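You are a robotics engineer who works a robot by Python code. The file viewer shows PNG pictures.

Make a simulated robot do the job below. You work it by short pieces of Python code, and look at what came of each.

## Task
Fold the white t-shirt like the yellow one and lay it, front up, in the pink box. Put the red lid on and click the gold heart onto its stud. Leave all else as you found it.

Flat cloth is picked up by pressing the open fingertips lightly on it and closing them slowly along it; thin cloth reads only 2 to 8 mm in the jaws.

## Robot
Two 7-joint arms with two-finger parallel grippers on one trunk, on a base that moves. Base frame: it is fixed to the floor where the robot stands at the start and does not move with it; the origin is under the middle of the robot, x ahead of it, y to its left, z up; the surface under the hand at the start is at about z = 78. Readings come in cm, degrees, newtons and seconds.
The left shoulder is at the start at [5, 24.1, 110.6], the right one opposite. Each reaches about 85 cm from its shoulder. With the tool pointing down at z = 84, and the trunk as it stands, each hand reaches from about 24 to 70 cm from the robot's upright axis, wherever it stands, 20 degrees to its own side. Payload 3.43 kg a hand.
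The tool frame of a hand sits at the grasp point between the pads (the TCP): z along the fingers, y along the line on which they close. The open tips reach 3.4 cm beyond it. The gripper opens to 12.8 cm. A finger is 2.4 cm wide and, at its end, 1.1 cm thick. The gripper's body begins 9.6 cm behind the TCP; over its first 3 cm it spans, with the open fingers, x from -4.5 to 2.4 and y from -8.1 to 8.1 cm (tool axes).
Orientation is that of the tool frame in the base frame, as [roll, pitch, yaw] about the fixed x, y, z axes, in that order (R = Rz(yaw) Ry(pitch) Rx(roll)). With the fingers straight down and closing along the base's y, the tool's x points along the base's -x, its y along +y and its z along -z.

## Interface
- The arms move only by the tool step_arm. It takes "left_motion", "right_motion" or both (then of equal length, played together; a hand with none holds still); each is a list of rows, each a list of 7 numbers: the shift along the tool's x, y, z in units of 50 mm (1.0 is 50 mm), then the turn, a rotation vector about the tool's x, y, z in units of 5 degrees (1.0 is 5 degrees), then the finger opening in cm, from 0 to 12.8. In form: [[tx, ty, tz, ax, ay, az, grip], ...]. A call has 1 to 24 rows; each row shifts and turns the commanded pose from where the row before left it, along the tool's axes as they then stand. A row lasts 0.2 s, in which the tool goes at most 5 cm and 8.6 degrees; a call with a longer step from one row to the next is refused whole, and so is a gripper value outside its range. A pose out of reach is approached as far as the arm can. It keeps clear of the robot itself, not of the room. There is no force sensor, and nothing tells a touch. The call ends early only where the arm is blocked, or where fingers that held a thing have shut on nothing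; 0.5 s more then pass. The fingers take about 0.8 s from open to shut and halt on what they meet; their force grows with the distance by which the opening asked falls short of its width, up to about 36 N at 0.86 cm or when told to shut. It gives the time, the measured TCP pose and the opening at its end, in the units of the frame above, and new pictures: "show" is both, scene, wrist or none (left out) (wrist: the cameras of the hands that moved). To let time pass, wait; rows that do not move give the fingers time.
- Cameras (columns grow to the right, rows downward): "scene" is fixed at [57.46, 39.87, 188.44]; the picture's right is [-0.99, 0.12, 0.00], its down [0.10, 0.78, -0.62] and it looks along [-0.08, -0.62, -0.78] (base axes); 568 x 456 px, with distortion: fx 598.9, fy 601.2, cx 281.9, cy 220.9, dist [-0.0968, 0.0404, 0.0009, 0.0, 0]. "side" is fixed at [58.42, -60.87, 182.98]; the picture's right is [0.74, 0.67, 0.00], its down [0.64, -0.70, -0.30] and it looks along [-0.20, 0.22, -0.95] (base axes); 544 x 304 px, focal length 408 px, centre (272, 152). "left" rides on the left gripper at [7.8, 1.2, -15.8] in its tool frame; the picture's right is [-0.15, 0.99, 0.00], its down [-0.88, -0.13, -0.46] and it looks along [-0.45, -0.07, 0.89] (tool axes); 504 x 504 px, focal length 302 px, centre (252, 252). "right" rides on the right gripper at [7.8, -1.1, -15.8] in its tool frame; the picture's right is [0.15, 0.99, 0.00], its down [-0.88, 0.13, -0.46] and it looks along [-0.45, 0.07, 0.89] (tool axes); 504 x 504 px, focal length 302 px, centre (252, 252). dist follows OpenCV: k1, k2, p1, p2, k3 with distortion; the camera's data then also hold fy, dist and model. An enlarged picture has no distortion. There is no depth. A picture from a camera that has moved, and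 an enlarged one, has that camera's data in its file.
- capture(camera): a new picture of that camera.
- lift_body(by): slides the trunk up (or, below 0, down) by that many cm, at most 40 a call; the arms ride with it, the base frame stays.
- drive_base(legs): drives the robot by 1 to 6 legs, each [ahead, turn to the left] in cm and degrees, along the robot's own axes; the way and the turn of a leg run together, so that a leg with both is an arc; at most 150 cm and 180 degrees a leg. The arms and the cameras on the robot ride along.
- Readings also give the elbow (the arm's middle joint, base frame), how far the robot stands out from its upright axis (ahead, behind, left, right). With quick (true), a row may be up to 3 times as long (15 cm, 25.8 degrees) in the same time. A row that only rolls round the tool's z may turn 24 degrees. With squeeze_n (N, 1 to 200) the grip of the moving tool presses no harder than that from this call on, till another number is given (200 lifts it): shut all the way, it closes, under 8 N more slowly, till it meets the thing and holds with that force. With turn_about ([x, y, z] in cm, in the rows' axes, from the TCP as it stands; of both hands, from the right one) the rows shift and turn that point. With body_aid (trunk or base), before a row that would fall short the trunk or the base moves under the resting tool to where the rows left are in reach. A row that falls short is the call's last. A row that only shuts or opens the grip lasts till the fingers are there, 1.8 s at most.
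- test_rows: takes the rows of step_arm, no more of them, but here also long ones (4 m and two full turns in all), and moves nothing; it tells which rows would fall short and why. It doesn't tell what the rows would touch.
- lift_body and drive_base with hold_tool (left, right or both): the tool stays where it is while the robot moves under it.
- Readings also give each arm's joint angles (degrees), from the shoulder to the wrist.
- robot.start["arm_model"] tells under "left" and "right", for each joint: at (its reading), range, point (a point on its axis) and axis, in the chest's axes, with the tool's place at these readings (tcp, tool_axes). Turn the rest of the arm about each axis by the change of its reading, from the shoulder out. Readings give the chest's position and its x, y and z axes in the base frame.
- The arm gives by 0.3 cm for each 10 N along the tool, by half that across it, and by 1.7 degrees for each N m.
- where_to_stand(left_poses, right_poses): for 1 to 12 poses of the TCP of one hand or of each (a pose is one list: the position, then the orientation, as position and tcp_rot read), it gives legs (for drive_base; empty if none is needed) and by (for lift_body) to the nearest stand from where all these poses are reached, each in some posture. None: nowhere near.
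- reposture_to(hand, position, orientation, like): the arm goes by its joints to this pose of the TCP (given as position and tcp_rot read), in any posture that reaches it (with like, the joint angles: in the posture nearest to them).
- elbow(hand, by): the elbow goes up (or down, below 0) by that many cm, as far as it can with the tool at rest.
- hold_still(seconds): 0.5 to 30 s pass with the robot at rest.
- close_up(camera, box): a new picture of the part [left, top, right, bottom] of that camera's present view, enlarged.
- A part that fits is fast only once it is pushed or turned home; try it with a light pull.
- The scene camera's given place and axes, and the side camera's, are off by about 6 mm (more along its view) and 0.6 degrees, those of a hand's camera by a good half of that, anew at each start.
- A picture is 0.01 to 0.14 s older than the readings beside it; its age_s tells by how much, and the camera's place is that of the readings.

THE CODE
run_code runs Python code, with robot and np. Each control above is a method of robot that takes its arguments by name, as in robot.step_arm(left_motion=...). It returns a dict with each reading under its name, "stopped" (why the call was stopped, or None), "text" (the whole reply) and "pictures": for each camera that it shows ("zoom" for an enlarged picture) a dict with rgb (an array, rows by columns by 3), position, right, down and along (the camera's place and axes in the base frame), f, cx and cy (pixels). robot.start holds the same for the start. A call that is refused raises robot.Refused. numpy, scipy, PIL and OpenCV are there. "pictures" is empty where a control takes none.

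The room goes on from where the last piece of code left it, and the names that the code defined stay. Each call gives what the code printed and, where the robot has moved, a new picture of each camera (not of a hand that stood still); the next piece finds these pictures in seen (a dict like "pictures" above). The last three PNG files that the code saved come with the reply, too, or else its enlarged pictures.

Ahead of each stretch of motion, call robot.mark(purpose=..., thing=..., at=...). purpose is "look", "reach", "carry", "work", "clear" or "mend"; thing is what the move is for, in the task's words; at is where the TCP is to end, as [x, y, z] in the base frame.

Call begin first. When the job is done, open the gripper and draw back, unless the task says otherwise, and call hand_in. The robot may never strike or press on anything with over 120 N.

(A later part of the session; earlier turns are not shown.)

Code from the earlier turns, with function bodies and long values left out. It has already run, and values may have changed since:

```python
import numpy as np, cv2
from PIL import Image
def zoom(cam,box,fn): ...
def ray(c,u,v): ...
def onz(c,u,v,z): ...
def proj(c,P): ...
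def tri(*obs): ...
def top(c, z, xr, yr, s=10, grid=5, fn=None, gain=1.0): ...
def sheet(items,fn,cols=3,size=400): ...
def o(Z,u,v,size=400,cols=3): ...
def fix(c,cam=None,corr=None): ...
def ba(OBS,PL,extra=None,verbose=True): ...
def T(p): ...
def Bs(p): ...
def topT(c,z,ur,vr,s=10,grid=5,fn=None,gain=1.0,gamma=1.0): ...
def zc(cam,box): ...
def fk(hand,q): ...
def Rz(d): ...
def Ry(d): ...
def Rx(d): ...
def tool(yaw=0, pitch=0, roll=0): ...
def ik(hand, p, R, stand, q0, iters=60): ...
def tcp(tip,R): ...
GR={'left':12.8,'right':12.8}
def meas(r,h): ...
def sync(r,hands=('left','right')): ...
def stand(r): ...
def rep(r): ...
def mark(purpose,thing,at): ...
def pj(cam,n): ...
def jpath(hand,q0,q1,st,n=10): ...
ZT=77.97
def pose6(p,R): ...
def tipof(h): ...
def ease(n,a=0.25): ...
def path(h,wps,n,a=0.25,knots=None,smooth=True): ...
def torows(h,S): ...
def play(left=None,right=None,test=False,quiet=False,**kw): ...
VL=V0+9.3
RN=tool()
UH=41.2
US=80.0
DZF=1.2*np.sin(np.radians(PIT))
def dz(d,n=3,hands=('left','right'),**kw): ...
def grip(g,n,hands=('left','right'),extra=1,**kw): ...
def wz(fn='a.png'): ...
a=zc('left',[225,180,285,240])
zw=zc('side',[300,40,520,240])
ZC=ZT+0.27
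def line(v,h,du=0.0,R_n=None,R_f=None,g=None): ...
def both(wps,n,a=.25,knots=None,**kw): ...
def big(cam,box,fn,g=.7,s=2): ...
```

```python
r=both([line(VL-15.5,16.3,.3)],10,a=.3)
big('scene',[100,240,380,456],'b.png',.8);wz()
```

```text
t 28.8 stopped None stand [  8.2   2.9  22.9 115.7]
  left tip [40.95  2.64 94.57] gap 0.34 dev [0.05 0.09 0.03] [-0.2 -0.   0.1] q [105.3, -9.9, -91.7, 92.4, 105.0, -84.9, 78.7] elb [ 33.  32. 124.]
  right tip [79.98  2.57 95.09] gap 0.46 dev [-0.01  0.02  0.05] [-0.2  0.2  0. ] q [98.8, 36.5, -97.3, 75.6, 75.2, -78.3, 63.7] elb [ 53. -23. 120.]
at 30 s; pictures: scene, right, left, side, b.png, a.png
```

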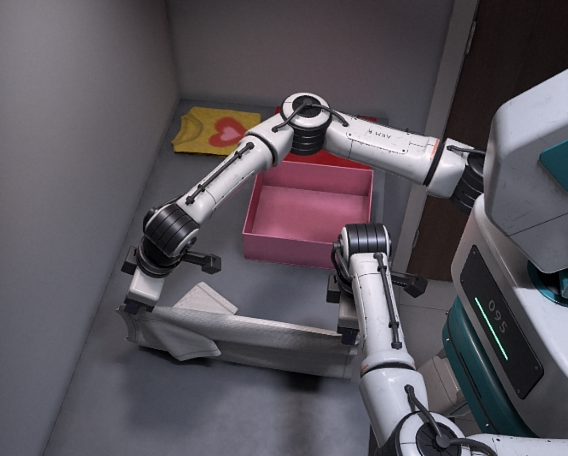

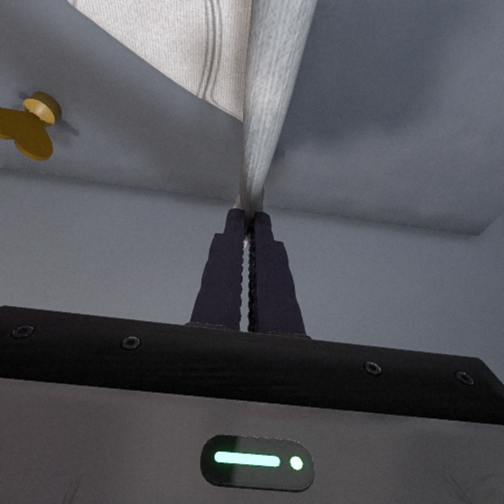

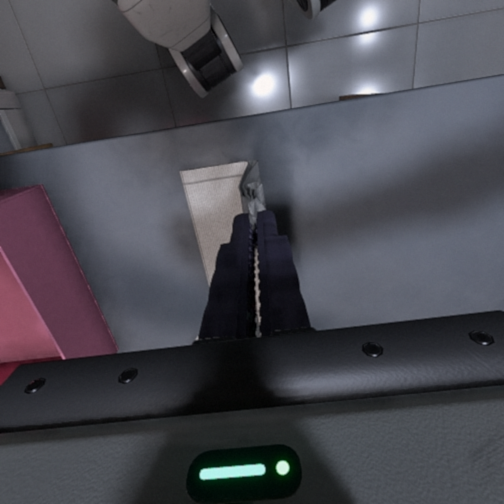

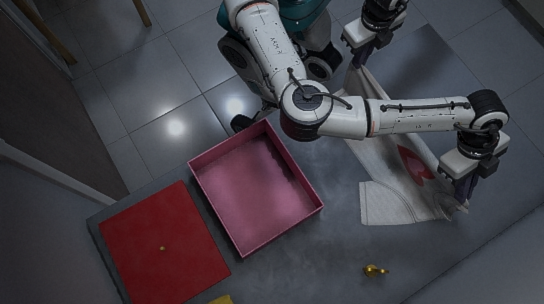

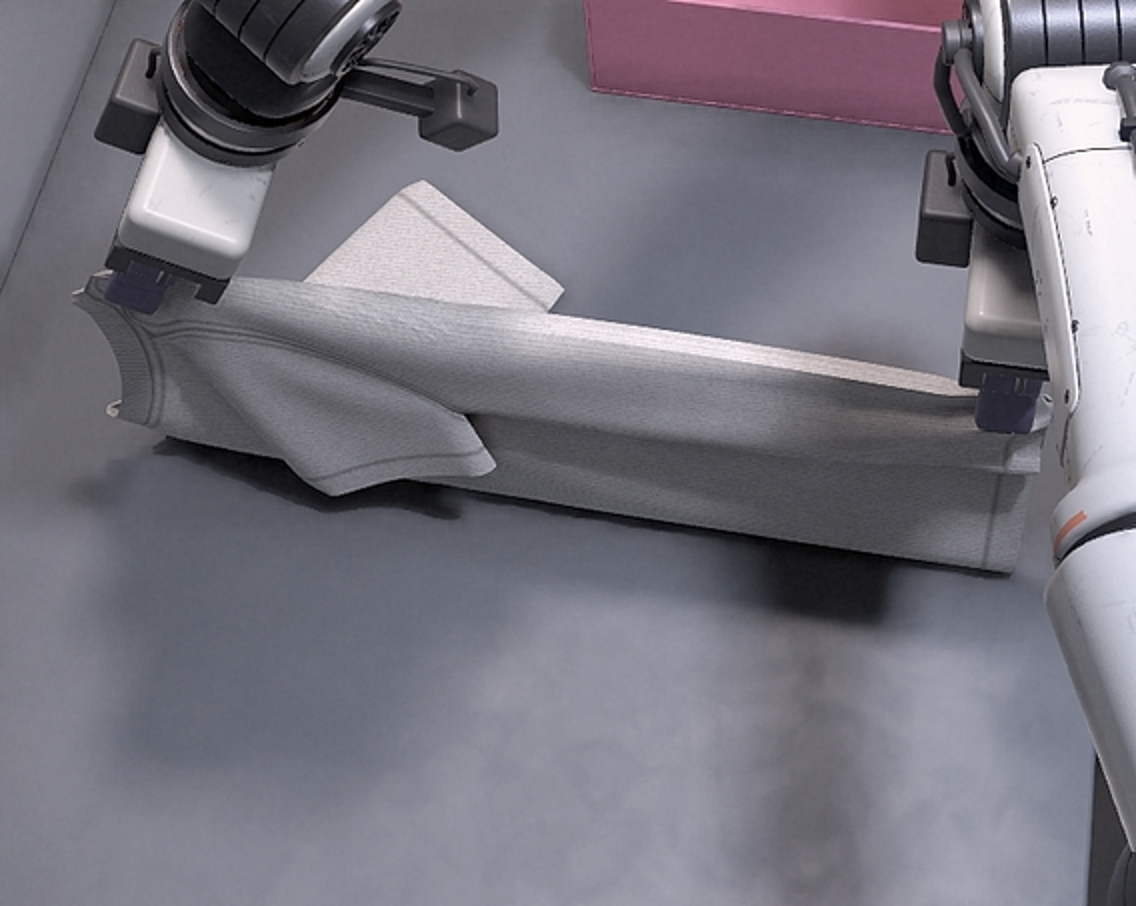

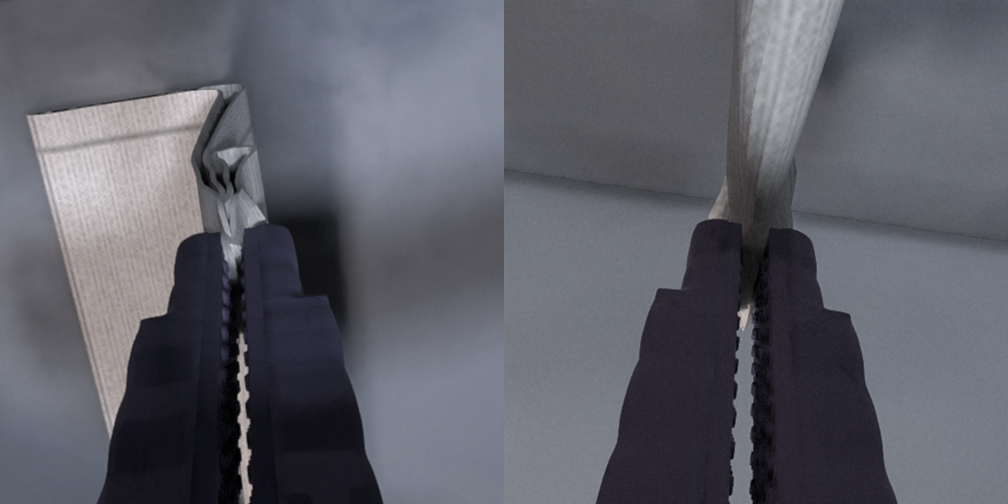

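```python
a=zc('scene',[100,240,380,456])
for n_,(u_,v_) in dict(tip=(335,494),low=(492,468),bodyL=(165,440),bodyR=(1010,572),flap=(1038,470),mid=(760,460)).items():
    print(n_,[T(onz(a,u_/2,v_/2,z)).round(1) for z in (78,80,82,85,88)])
wp=[line(VL-12.8,15,.3),line(VL-3.8,5.8,.3),line(VL+1.4,0.5,.2)]
both(wp,16,a=.25,test=True)
```

```text
tip [array([73.2,  3.5, 78. ]), array([72.6,  4.5, 80. ]), array([72.1,  5.4, 82. ]), array([71.3,  6.7, 85. ]), array([70.6,  8.1, 88. ])]
low [array([65.7,  1. , 78. ]), array([65.3,  2. , 80. ]), array([64.9,  2.9, 82. ]), array([64.3,  4.3, 85. ]), array([63.8,  5.8, 88. ])]
bodyL [array([82.5,  1.9, 78. ]), array([81.8,  2.9, 80. ]), array([81.1,  3.8, 82. ]), array([80.1,  5.2, 85. ]), array([79. ,  6.6, 88. ])]
bodyR [array([39.4,  2.7, 78. ]), array([39.5,  3.6, 80. ]), array([39.6,  4.6, 82. ]), array([39.8,  5.9, 85. ]), array([39.9,  7.3, 88. ])]
flap [array([38.5, -2.9, 78. ]), array([38.6, -1.9, 80. ]), array([38.7, -0.9, 82. ]), array([38.9,  0.7, 85. ]), array([39. ,  2.2, 88. ])]
mid [array([52.4, -1.4, 78. ]), array([52.2, -0.4, 80. ]), array([52.1,  0.6, 82. ]), array([51.9,  2.1, 85. ]), array([51.7,  3.6, 88. ])]
every row is in reach
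at 30 s; pictures: scene, side, 104_zoom.png
```

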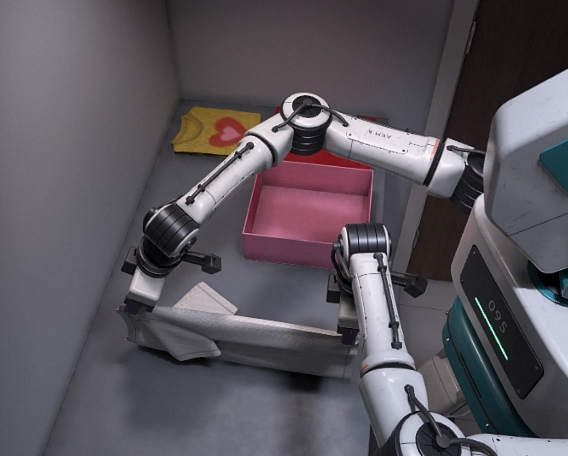

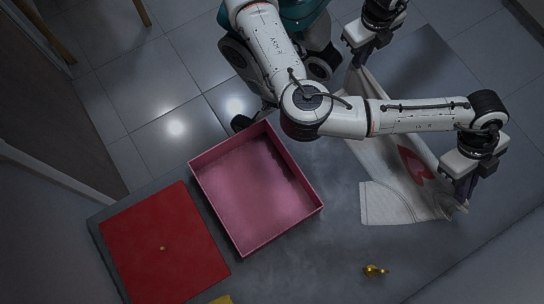

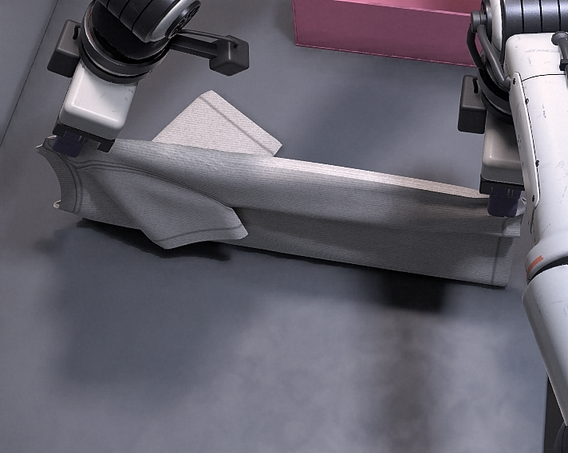

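```python
mark('work','white t-shirt, lay left fold down',tcp((UH,VL+1.5,ZC+.5),RN))
wp=[line(VL-14.6,14.7,.3),line(VL-11.8,13.1,.3),line(VL-3.6,5.6,.3),line(VL+1.5,0.55,.2)]
r=both(wp,18,a=.22)
big('scene',[100,240,380,456],'b.png',.8);wz()
```

```text
t 33.5 stopped None stand [  8.2   2.9  22.9 115.7]
  left tip [41.06 19.56 78.8 ] gap 0.34 dev [0.06 0.01 0.01] [-0.3 -0.   0. ] q [92.4, 15.9, -111.0, 106.8, 86.3, -69.6, 68.2] elb [ 29.  45. 116.]
  right tip [79.95 19.58 79.25] gap 0.48 dev [-0.05  0.03 -0.05] [-0.2 -0.1  0. ] q [79.9, -3.4, -98.2, 24.7, 70.7, -63.3, 58.9] elb [ 49.  -2. 110.]
at 34 s; pictures: scene, right, left, side, b.png, a.png
```

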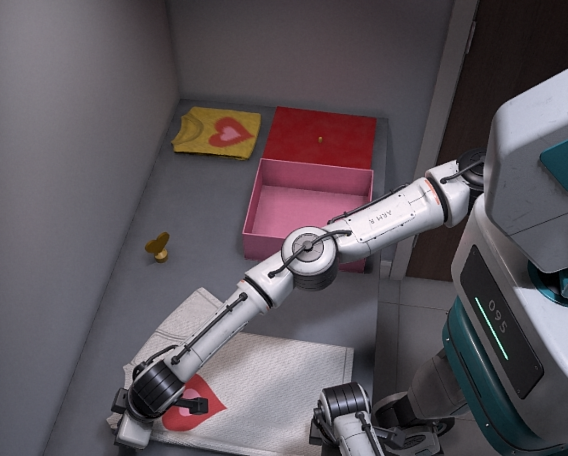

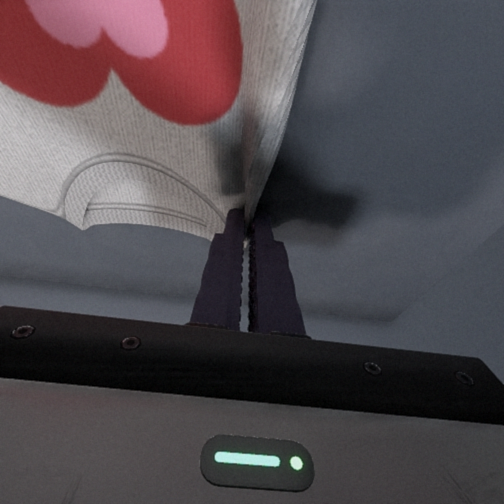

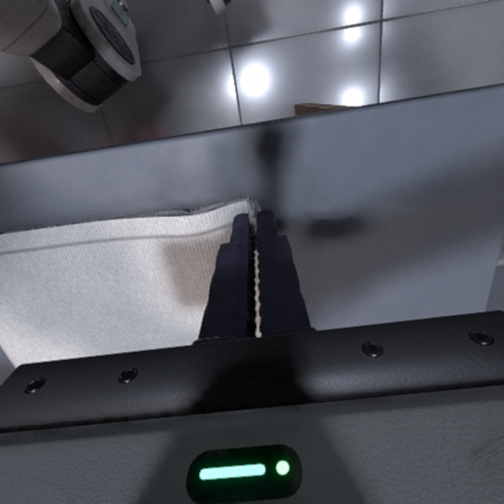

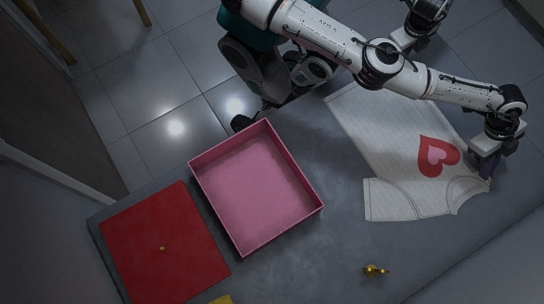

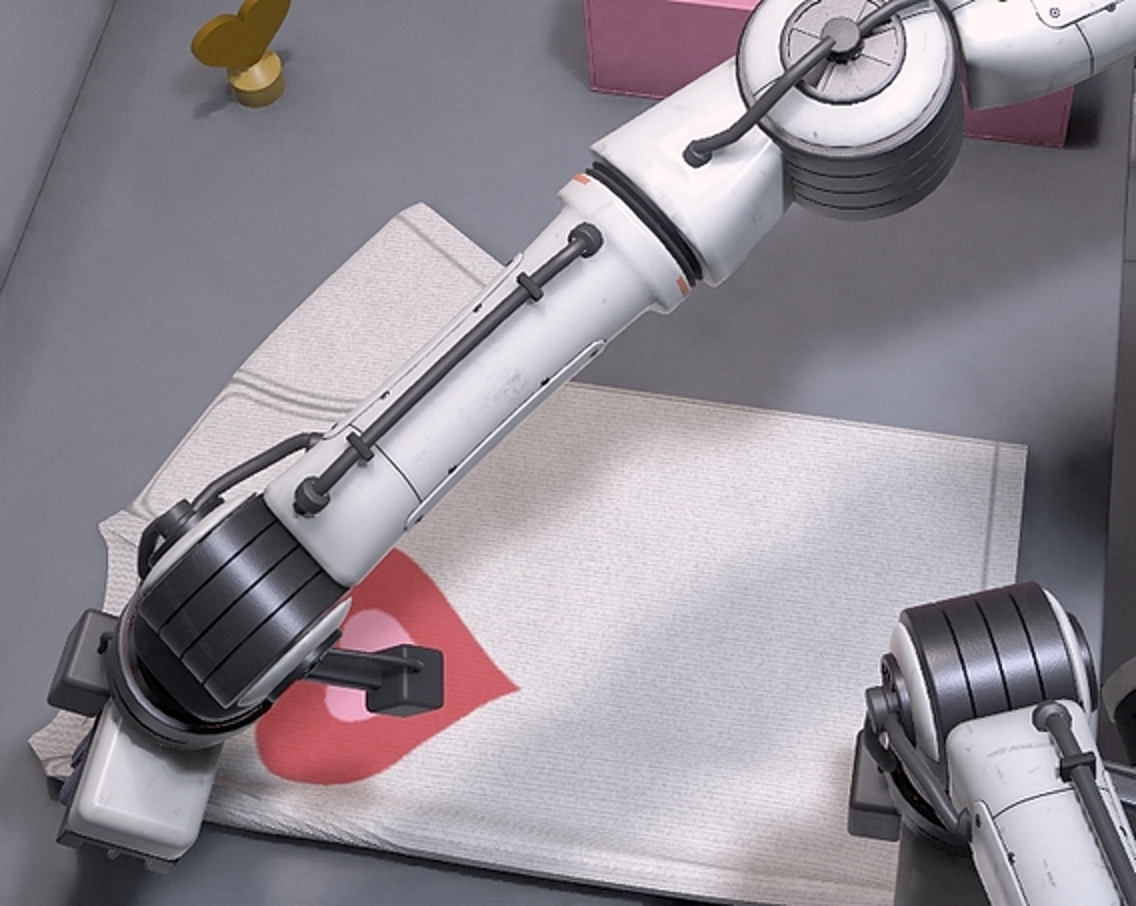

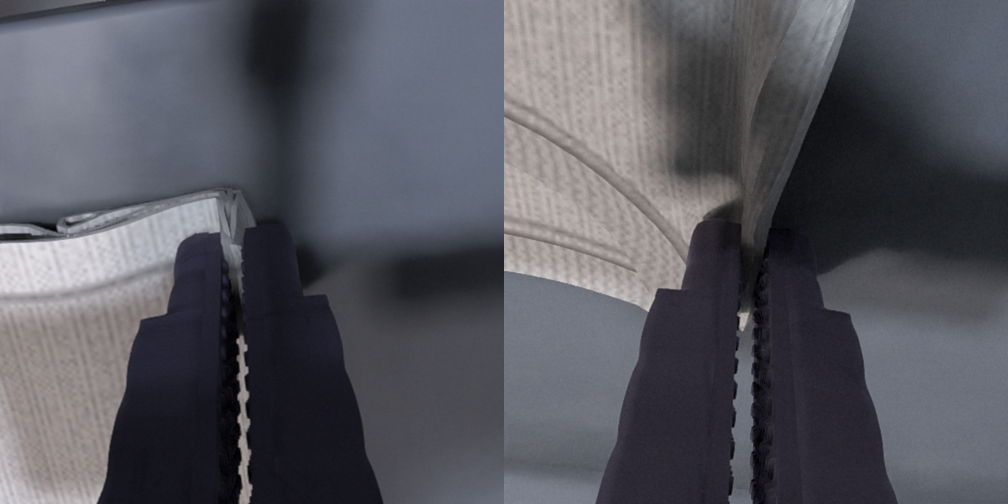

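```python
mark('clear','white t-shirt',tcp((UH,VL+1,ZC+6),RN))
wp=[line(VL+2.3,0.85,.2,g=2.2),line(VL+2.4,2.0,.2,g=3.0),line(VL+1.0,6.0,.1,g=4.6)]
both(wp,9,a=.2,knots=[4,6,9],test=True)
r=both(wp,9,a=.2,knots=[4,6,9])
big('scene',[100,240,380,456],'b.png',.8);wz()
zw=zc('side',[300,40,520,240]);topT(zw,78.3,(33,95),(-25,40),s=15,fn='c.png',gain=1.3)
```

```text
every row is in reach
t 40.8 stopped None stand [  8.2   2.9  22.9 115.6]
  left tip [41.15 19.1  84.27] gap 4.43 dev [0.05 0.03 0.03] [0.2 0.  0.1] q [98.5, 16.1, -106.8, 108.7, 93.2, -74.0, 68.2] elb [ 29.  45. 120.]
  right tip [80.01 19.05 84.72] gap 4.43 dev [ 0.    0.   -0.03] [-0.2 -0.1  0. ] q [86.5, 2.1, -99.5, 35.7, 73.4, -68.7, 62.2] elb [ 50.  -5. 113.]
at 41 s; pictures: scene, right, left, side, b.png, a.png, c.png
```

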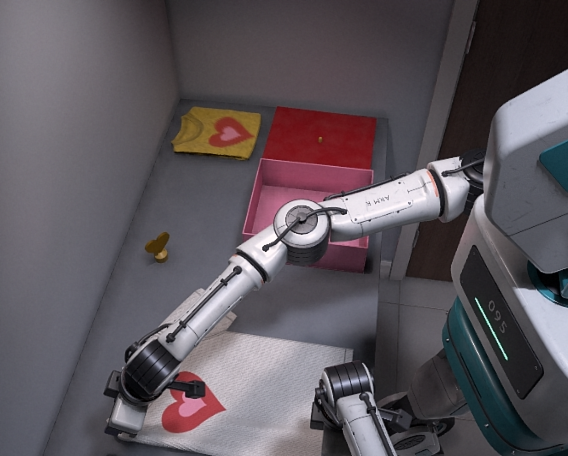

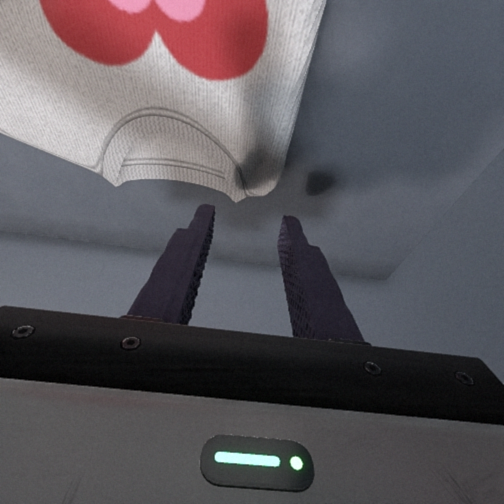

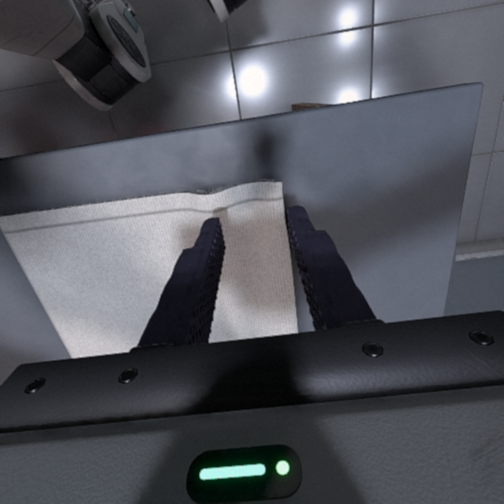

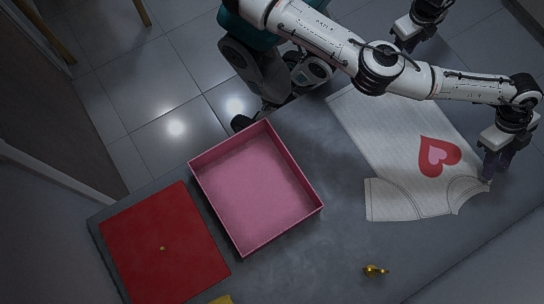

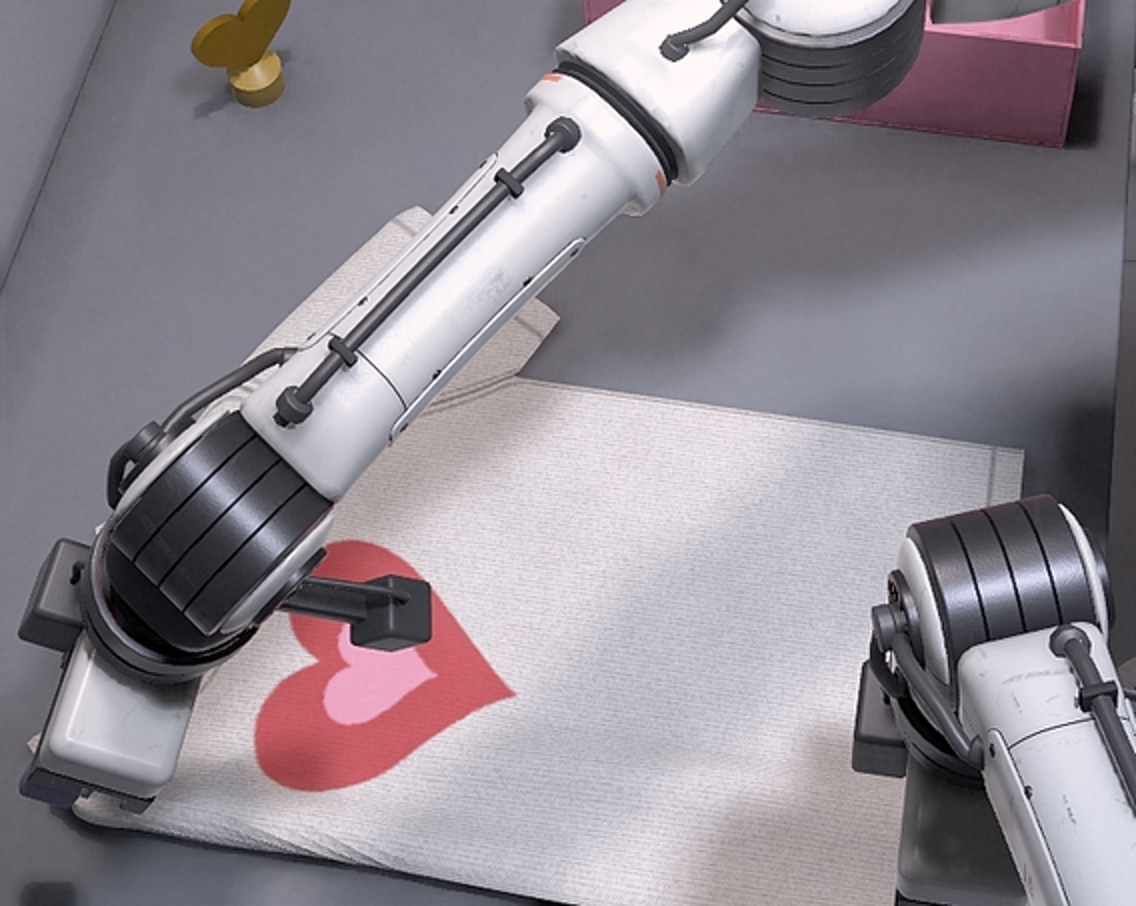

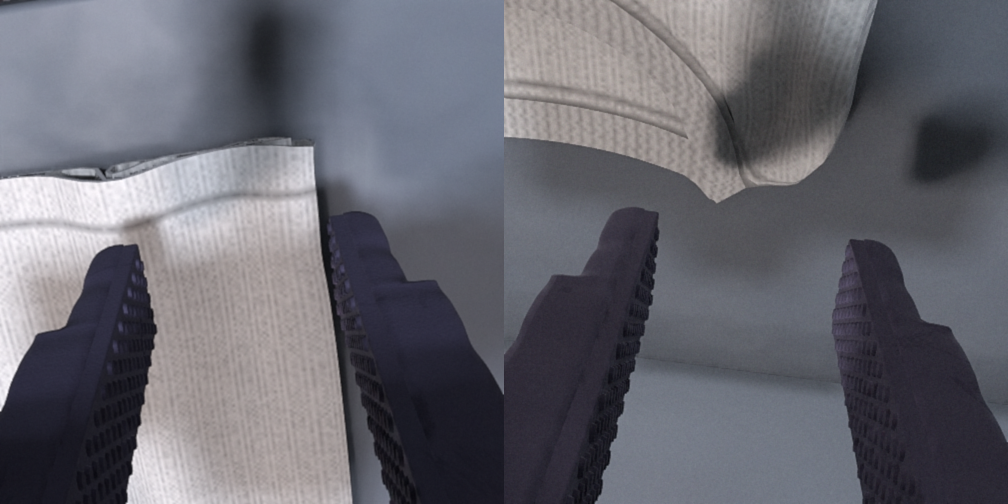

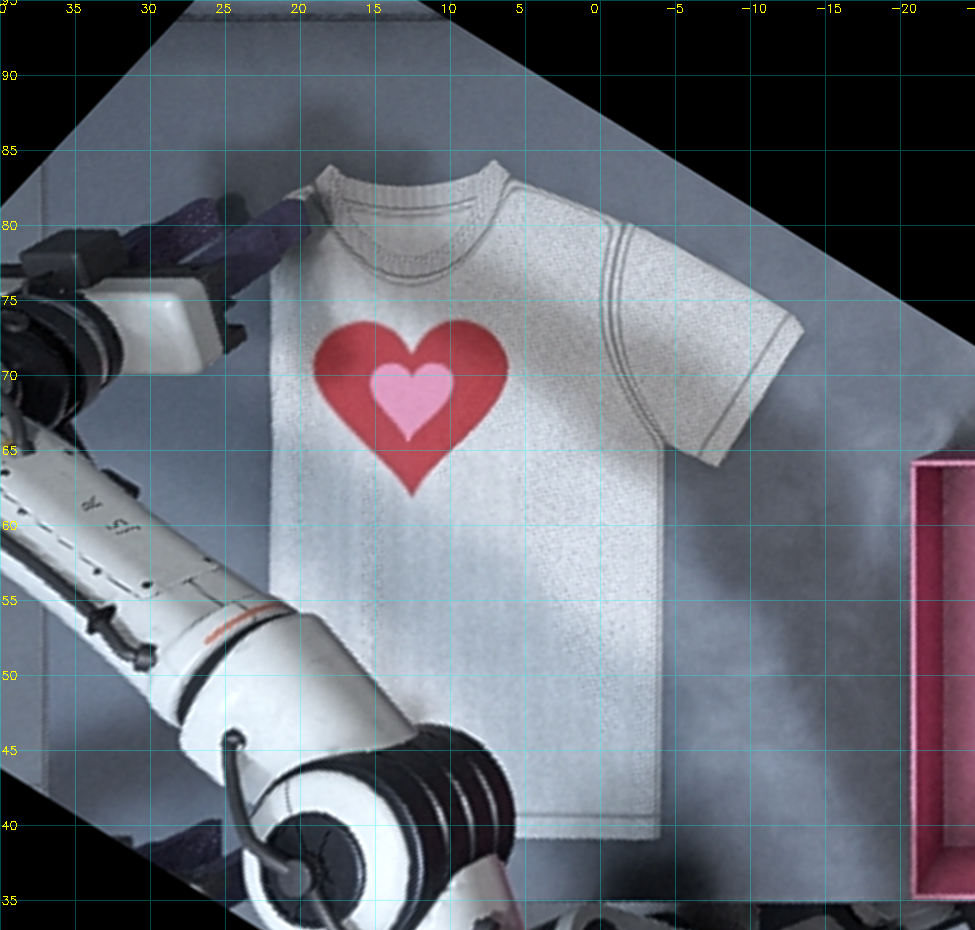

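```python
VC=12.55;VR=VC-9.25
mark('reach','white t-shirt, right fold line',tcp((UH,VR,ZT),RN))
wp=[line(VR+6,5.5,0,g=4.6),line(VR+.3,2.5,0,g=4.6),line(VR,0.6,0,g=4.6),line(VR,-0.22,0,g=4.6)]
r=both(wp,14,a=.15,knots=[4.5,8.5,11,14]);wz()
zw=zc('side',[300,40,520,240]);topT(zw,78.3,(33,95),(-25,40),s=15,fn='c.png',gain=1.3)
```

```text
t 43.7 stopped None stand [  8.2   2.9  22.9 115.9]
  left tip [41.25  3.32 78.25] gap 4.43 dev [0.05 0.02 0.23] [0.1 0.  0.1] q [89.1, -12.4, -108.8, 90.0, 89.1, -71.6, 79.8] elb [ 34.  31. 115.]
  right tip [80.05  3.3  78.74] gap 4.43 dev [0.04 0.   0.2 ] [-0.1 -0.3  0.1] q [82.8, 32.5, -102.5, 69.7, 64.9, -62.1, 70.5] elb [ 53. -21. 112.]
at 44 s; pictures: scene, right, left, side, a.png, c.png
```

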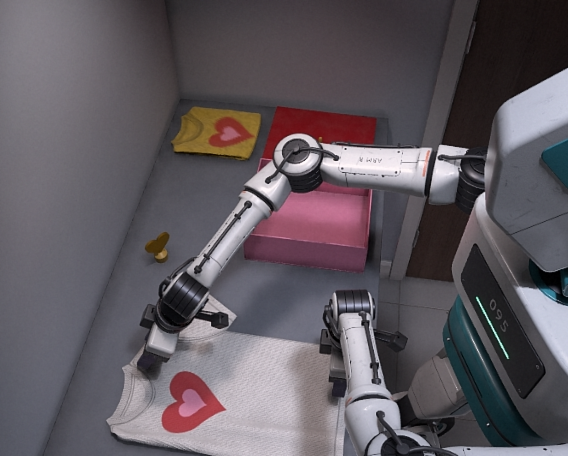

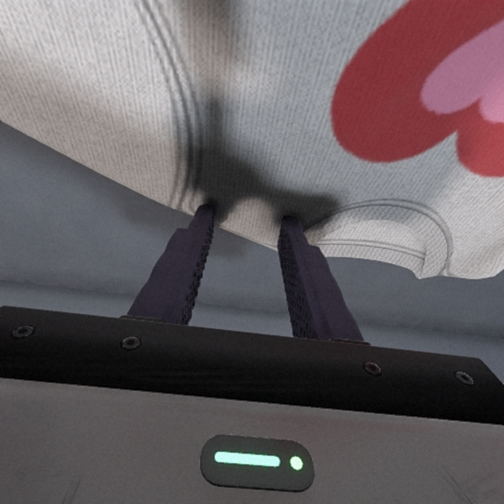

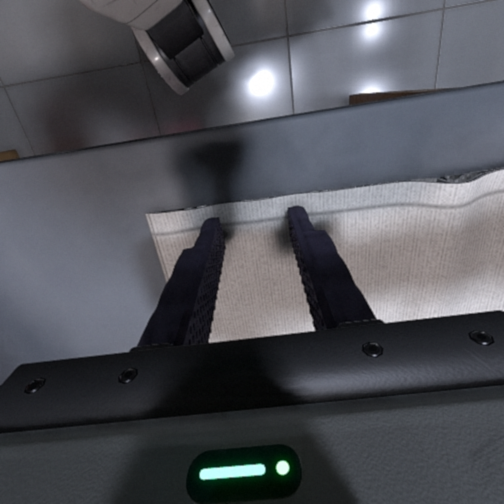

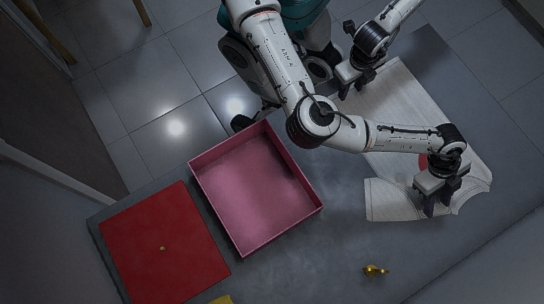

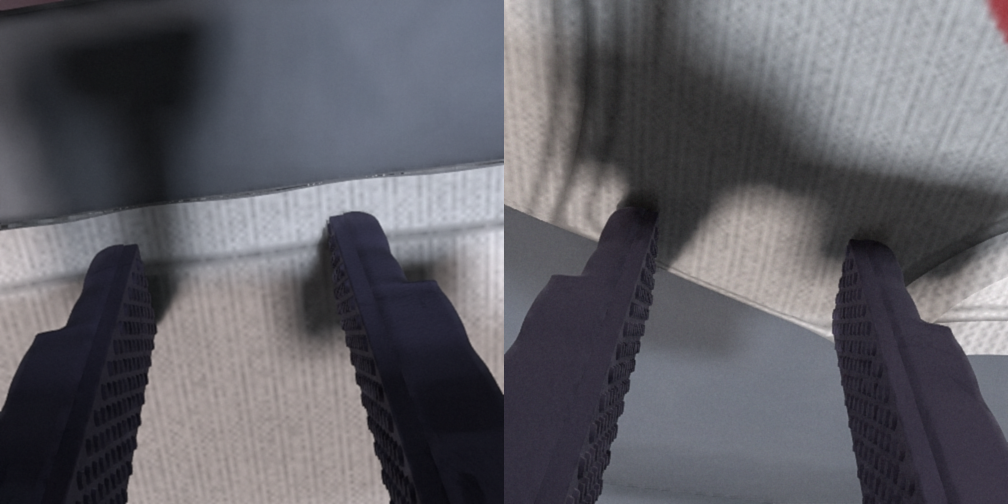

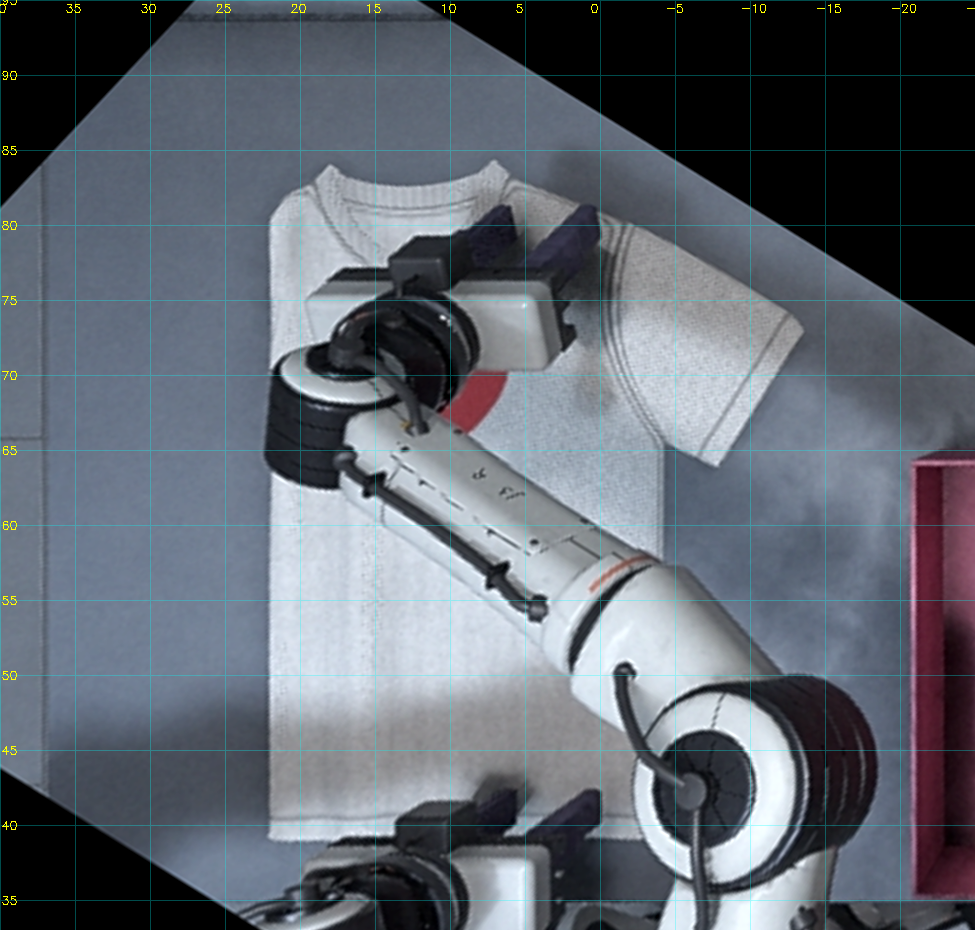

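```python
GR['left']=GR['right']=4.43
wp=[line(VR+2.0,-0.22,0,g=0.4)]
L=path('left',[wp[0][0]],11,a=0);Rr=path('right',[wp[0][1]],11,a=0)
L.append((L[-1][0],L[-1][1],0));Rr.append((Rr[-1][0],Rr[-1][1],0))
r=play(L,Rr);wz()
big('left',[220,170,300,250],'b.png',.6)
zw=zc('side',[300,40,520,240]);topT(zw,78.3,(33,95),(-25,40),s=15,fn='c.png',gain=1.3)
```

```text
t 47.0 stopped None stand [  8.2   2.9  22.9 115.6]
  left tip [41.26  5.25 78.27] gap 0.38 dev [ 0.04 -0.04  0.25] [-0.2 -0.3  0. ] q [90.7, -8.9, -109.4, 93.4, 89.3, -70.2, 79.5] elb [ 34.  33. 115.]
  right tip [80.03  5.27 78.74] gap 0.29 dev [ 0.02 -0.04  0.21] [ 0.2 -0.2  0. ] q [83.9, 29.3, -103.8, 67.2, 66.6, -62.0, 71.1] elb [ 53. -19. 112.]
at 47 s; pictures: scene, right, left, side, a.png, b.png, c.png
```

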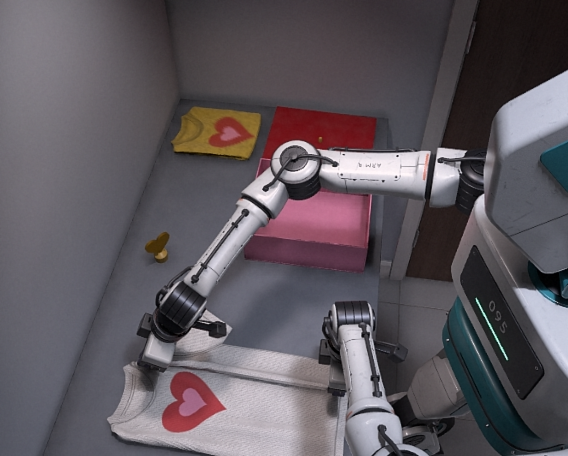

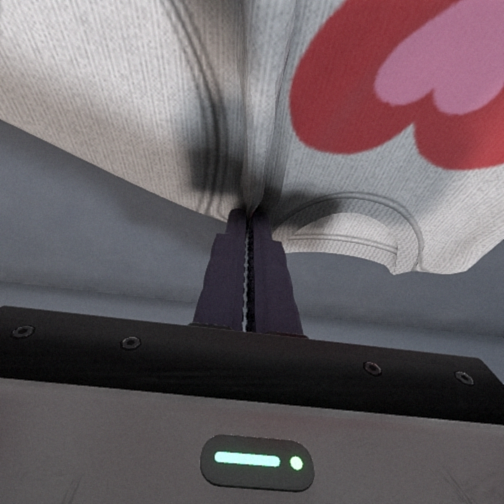

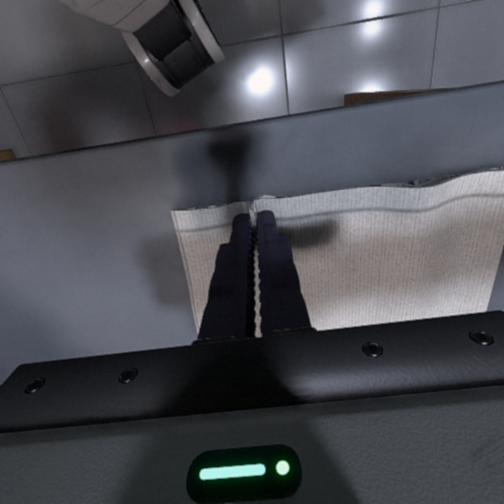

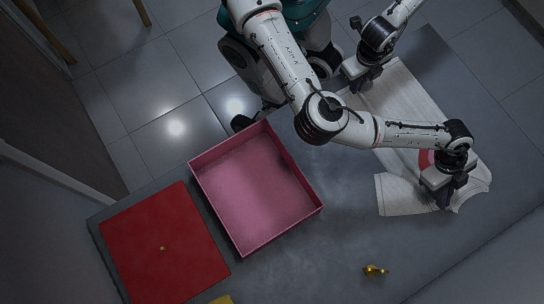

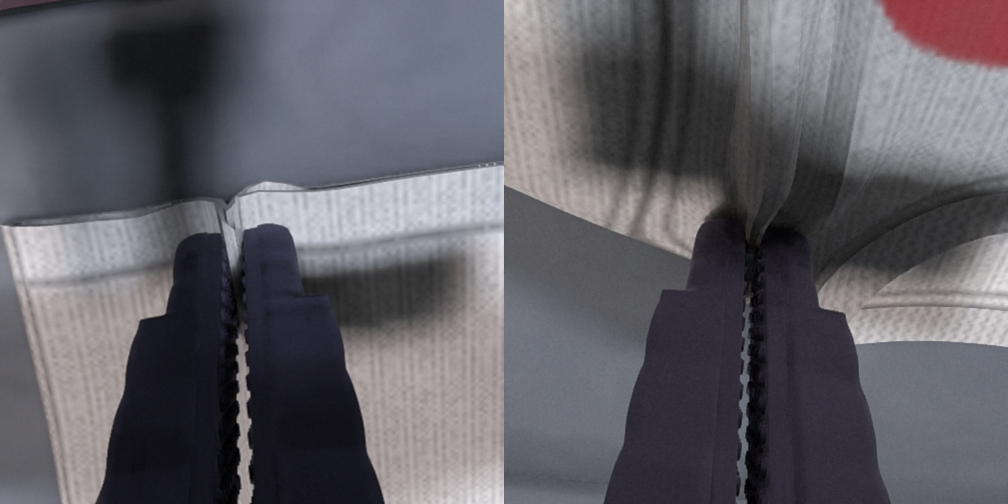

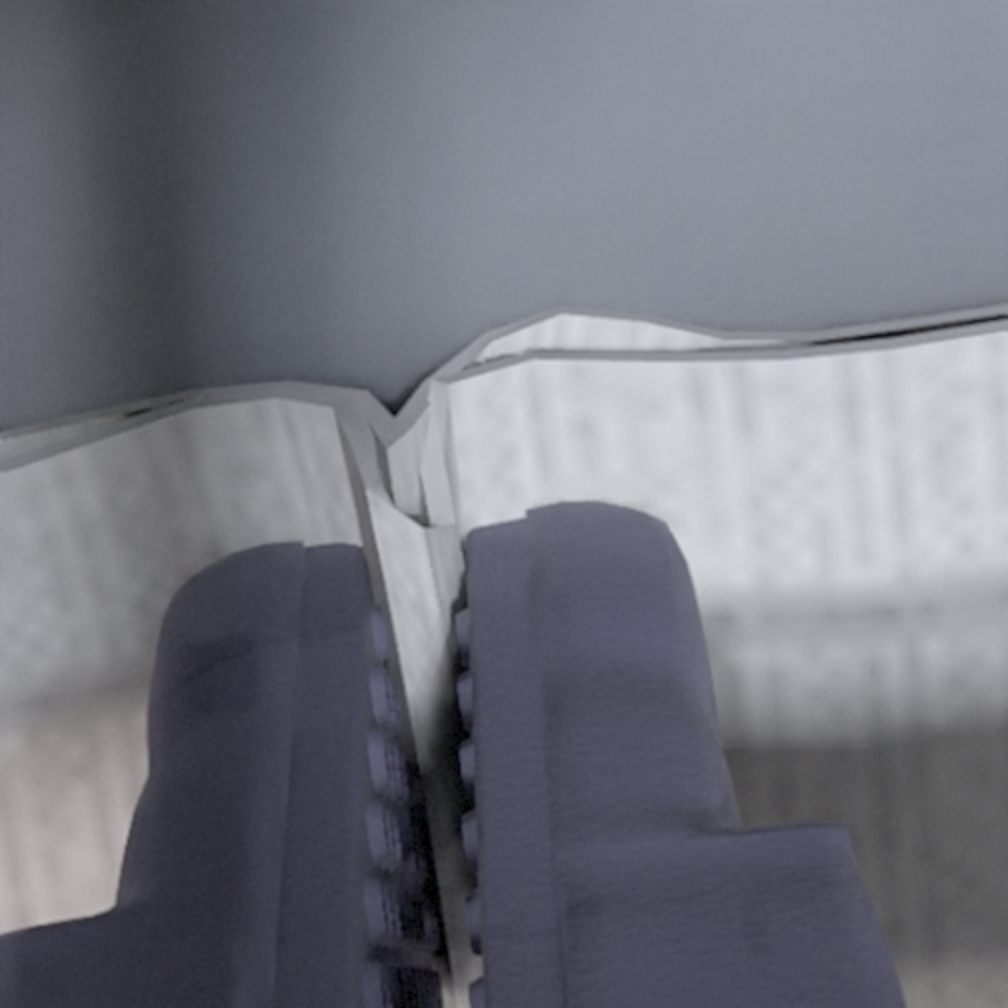

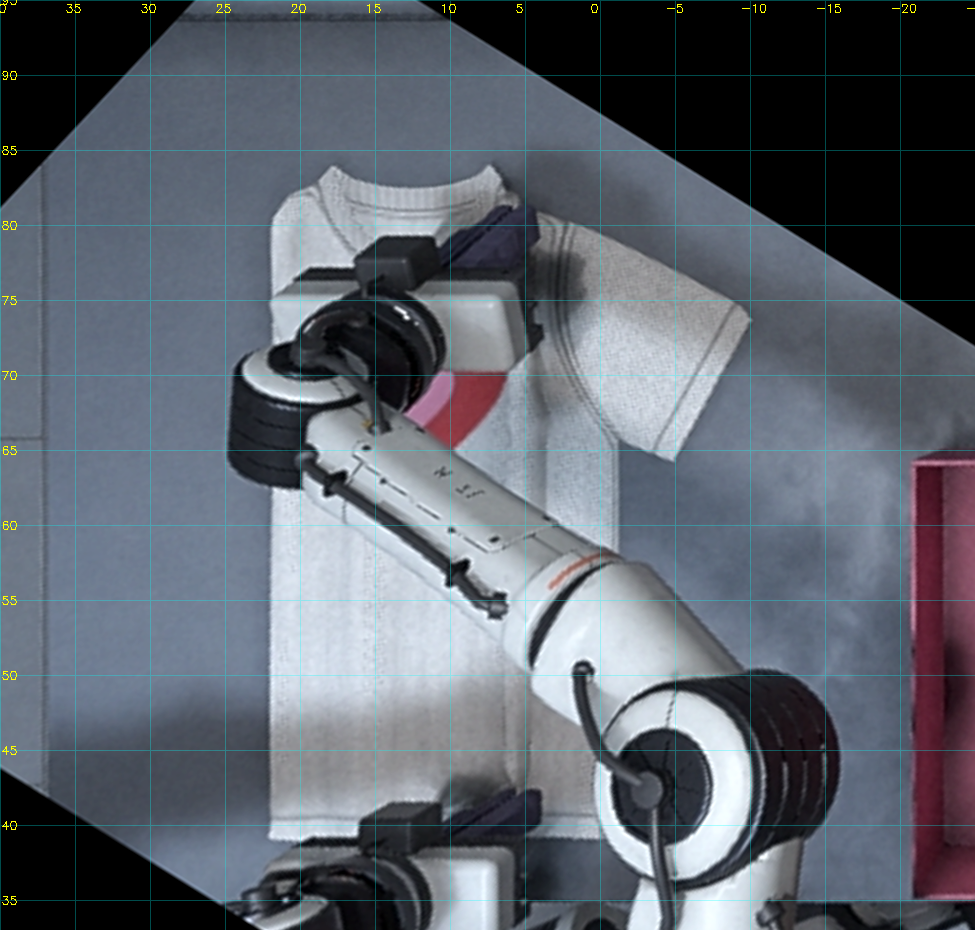

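```python
VP=VR+2.0
mark('work','white t-shirt, fold right side under',tcp((UH,VP+15.3,ZC+16.3),RN))
wp=[line(VP+.5,1.2,.1),line(VP+5,6,.3),line(VP+15.3,16.2,.3)]
both(wp,16,a=.25,test=True)
r=both(wp,16,a=.25);wz()
big('scene',[80,240,380,456],'b.png',.8);big('side',[330,40,530,240],'c.png',.7)
```

```text
every row is in reach
t 50.8 stopped None stand [  8.2   2.9  22.9 115.6]
  left tip [40.95 20.64 94.46] gap 0.38 dev [0.06 0.03 0.02] [0.2 0.2 0. ] q [106.8, 20.7, -96.7, 109.2, 104.7, -84.6, 64.0] elb [ 26.  47. 124.]
  right tip [79.98 20.6  94.94] gap 0.29 dev [-0.02 -0.01 -0.01] [ 0.2 -0.  -0.1] q [95.0, -1.5, -94.7, 30.1, 76.1, -77.5, 56.5] elb [ 50.  -3. 118.]
at 52 s; pictures: scene, right, left, side, a.png, b.png, c.png
```

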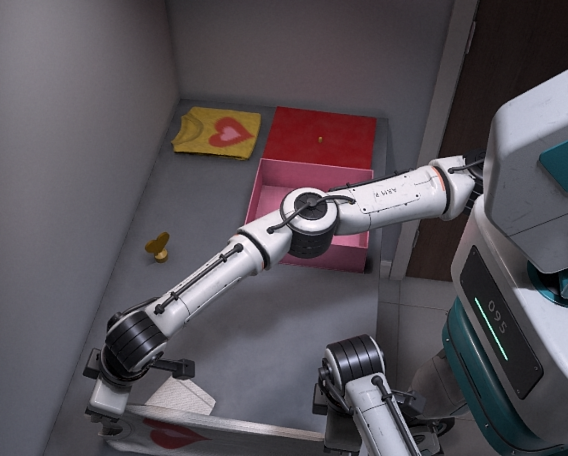

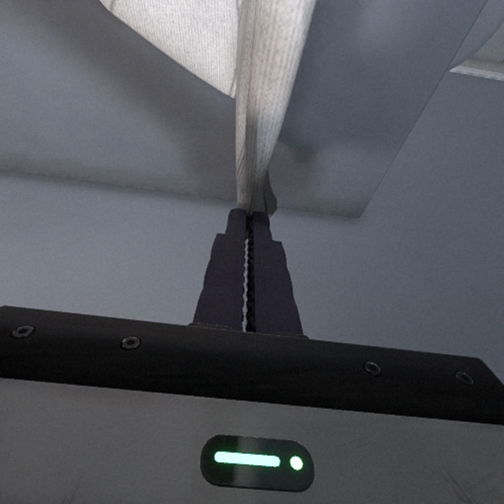

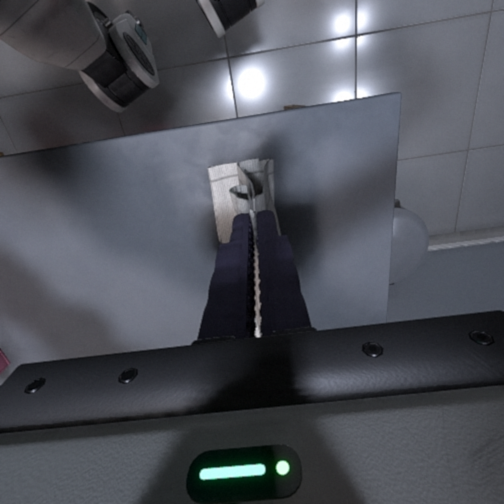

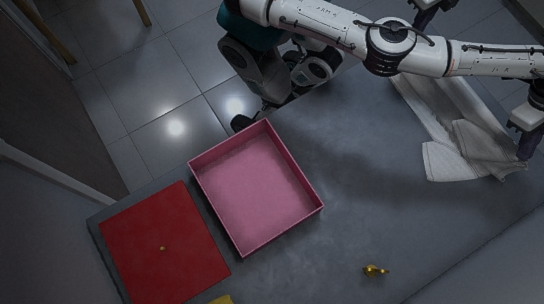

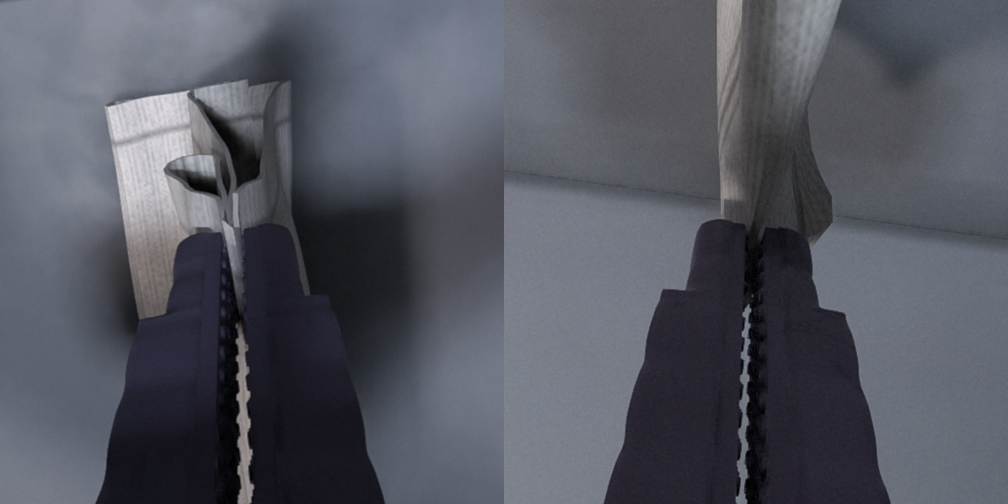

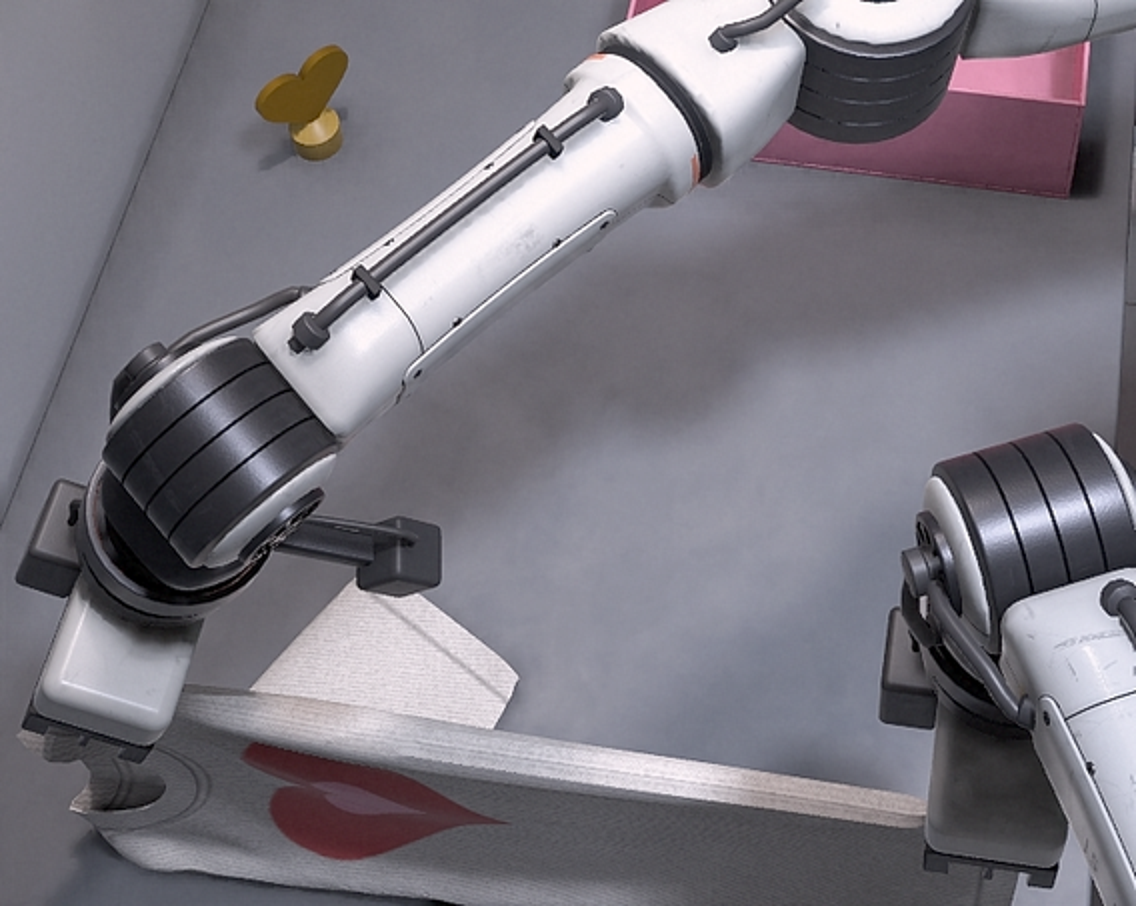

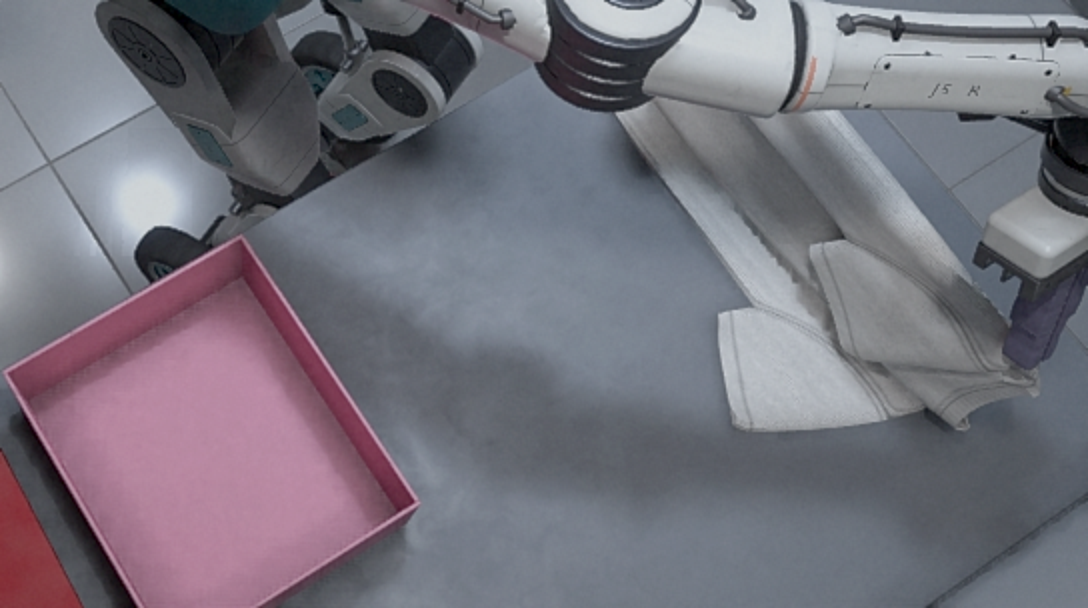

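```python
a=big('side',[410,100,530,200],'a.png',.7)
big('left',[190,140,310,260],'b.png',.7)
big('right',[90,0,330,240],'c.png',.7)
```

```text
at 56 s; pictures: a.png, b.png, c.png
```

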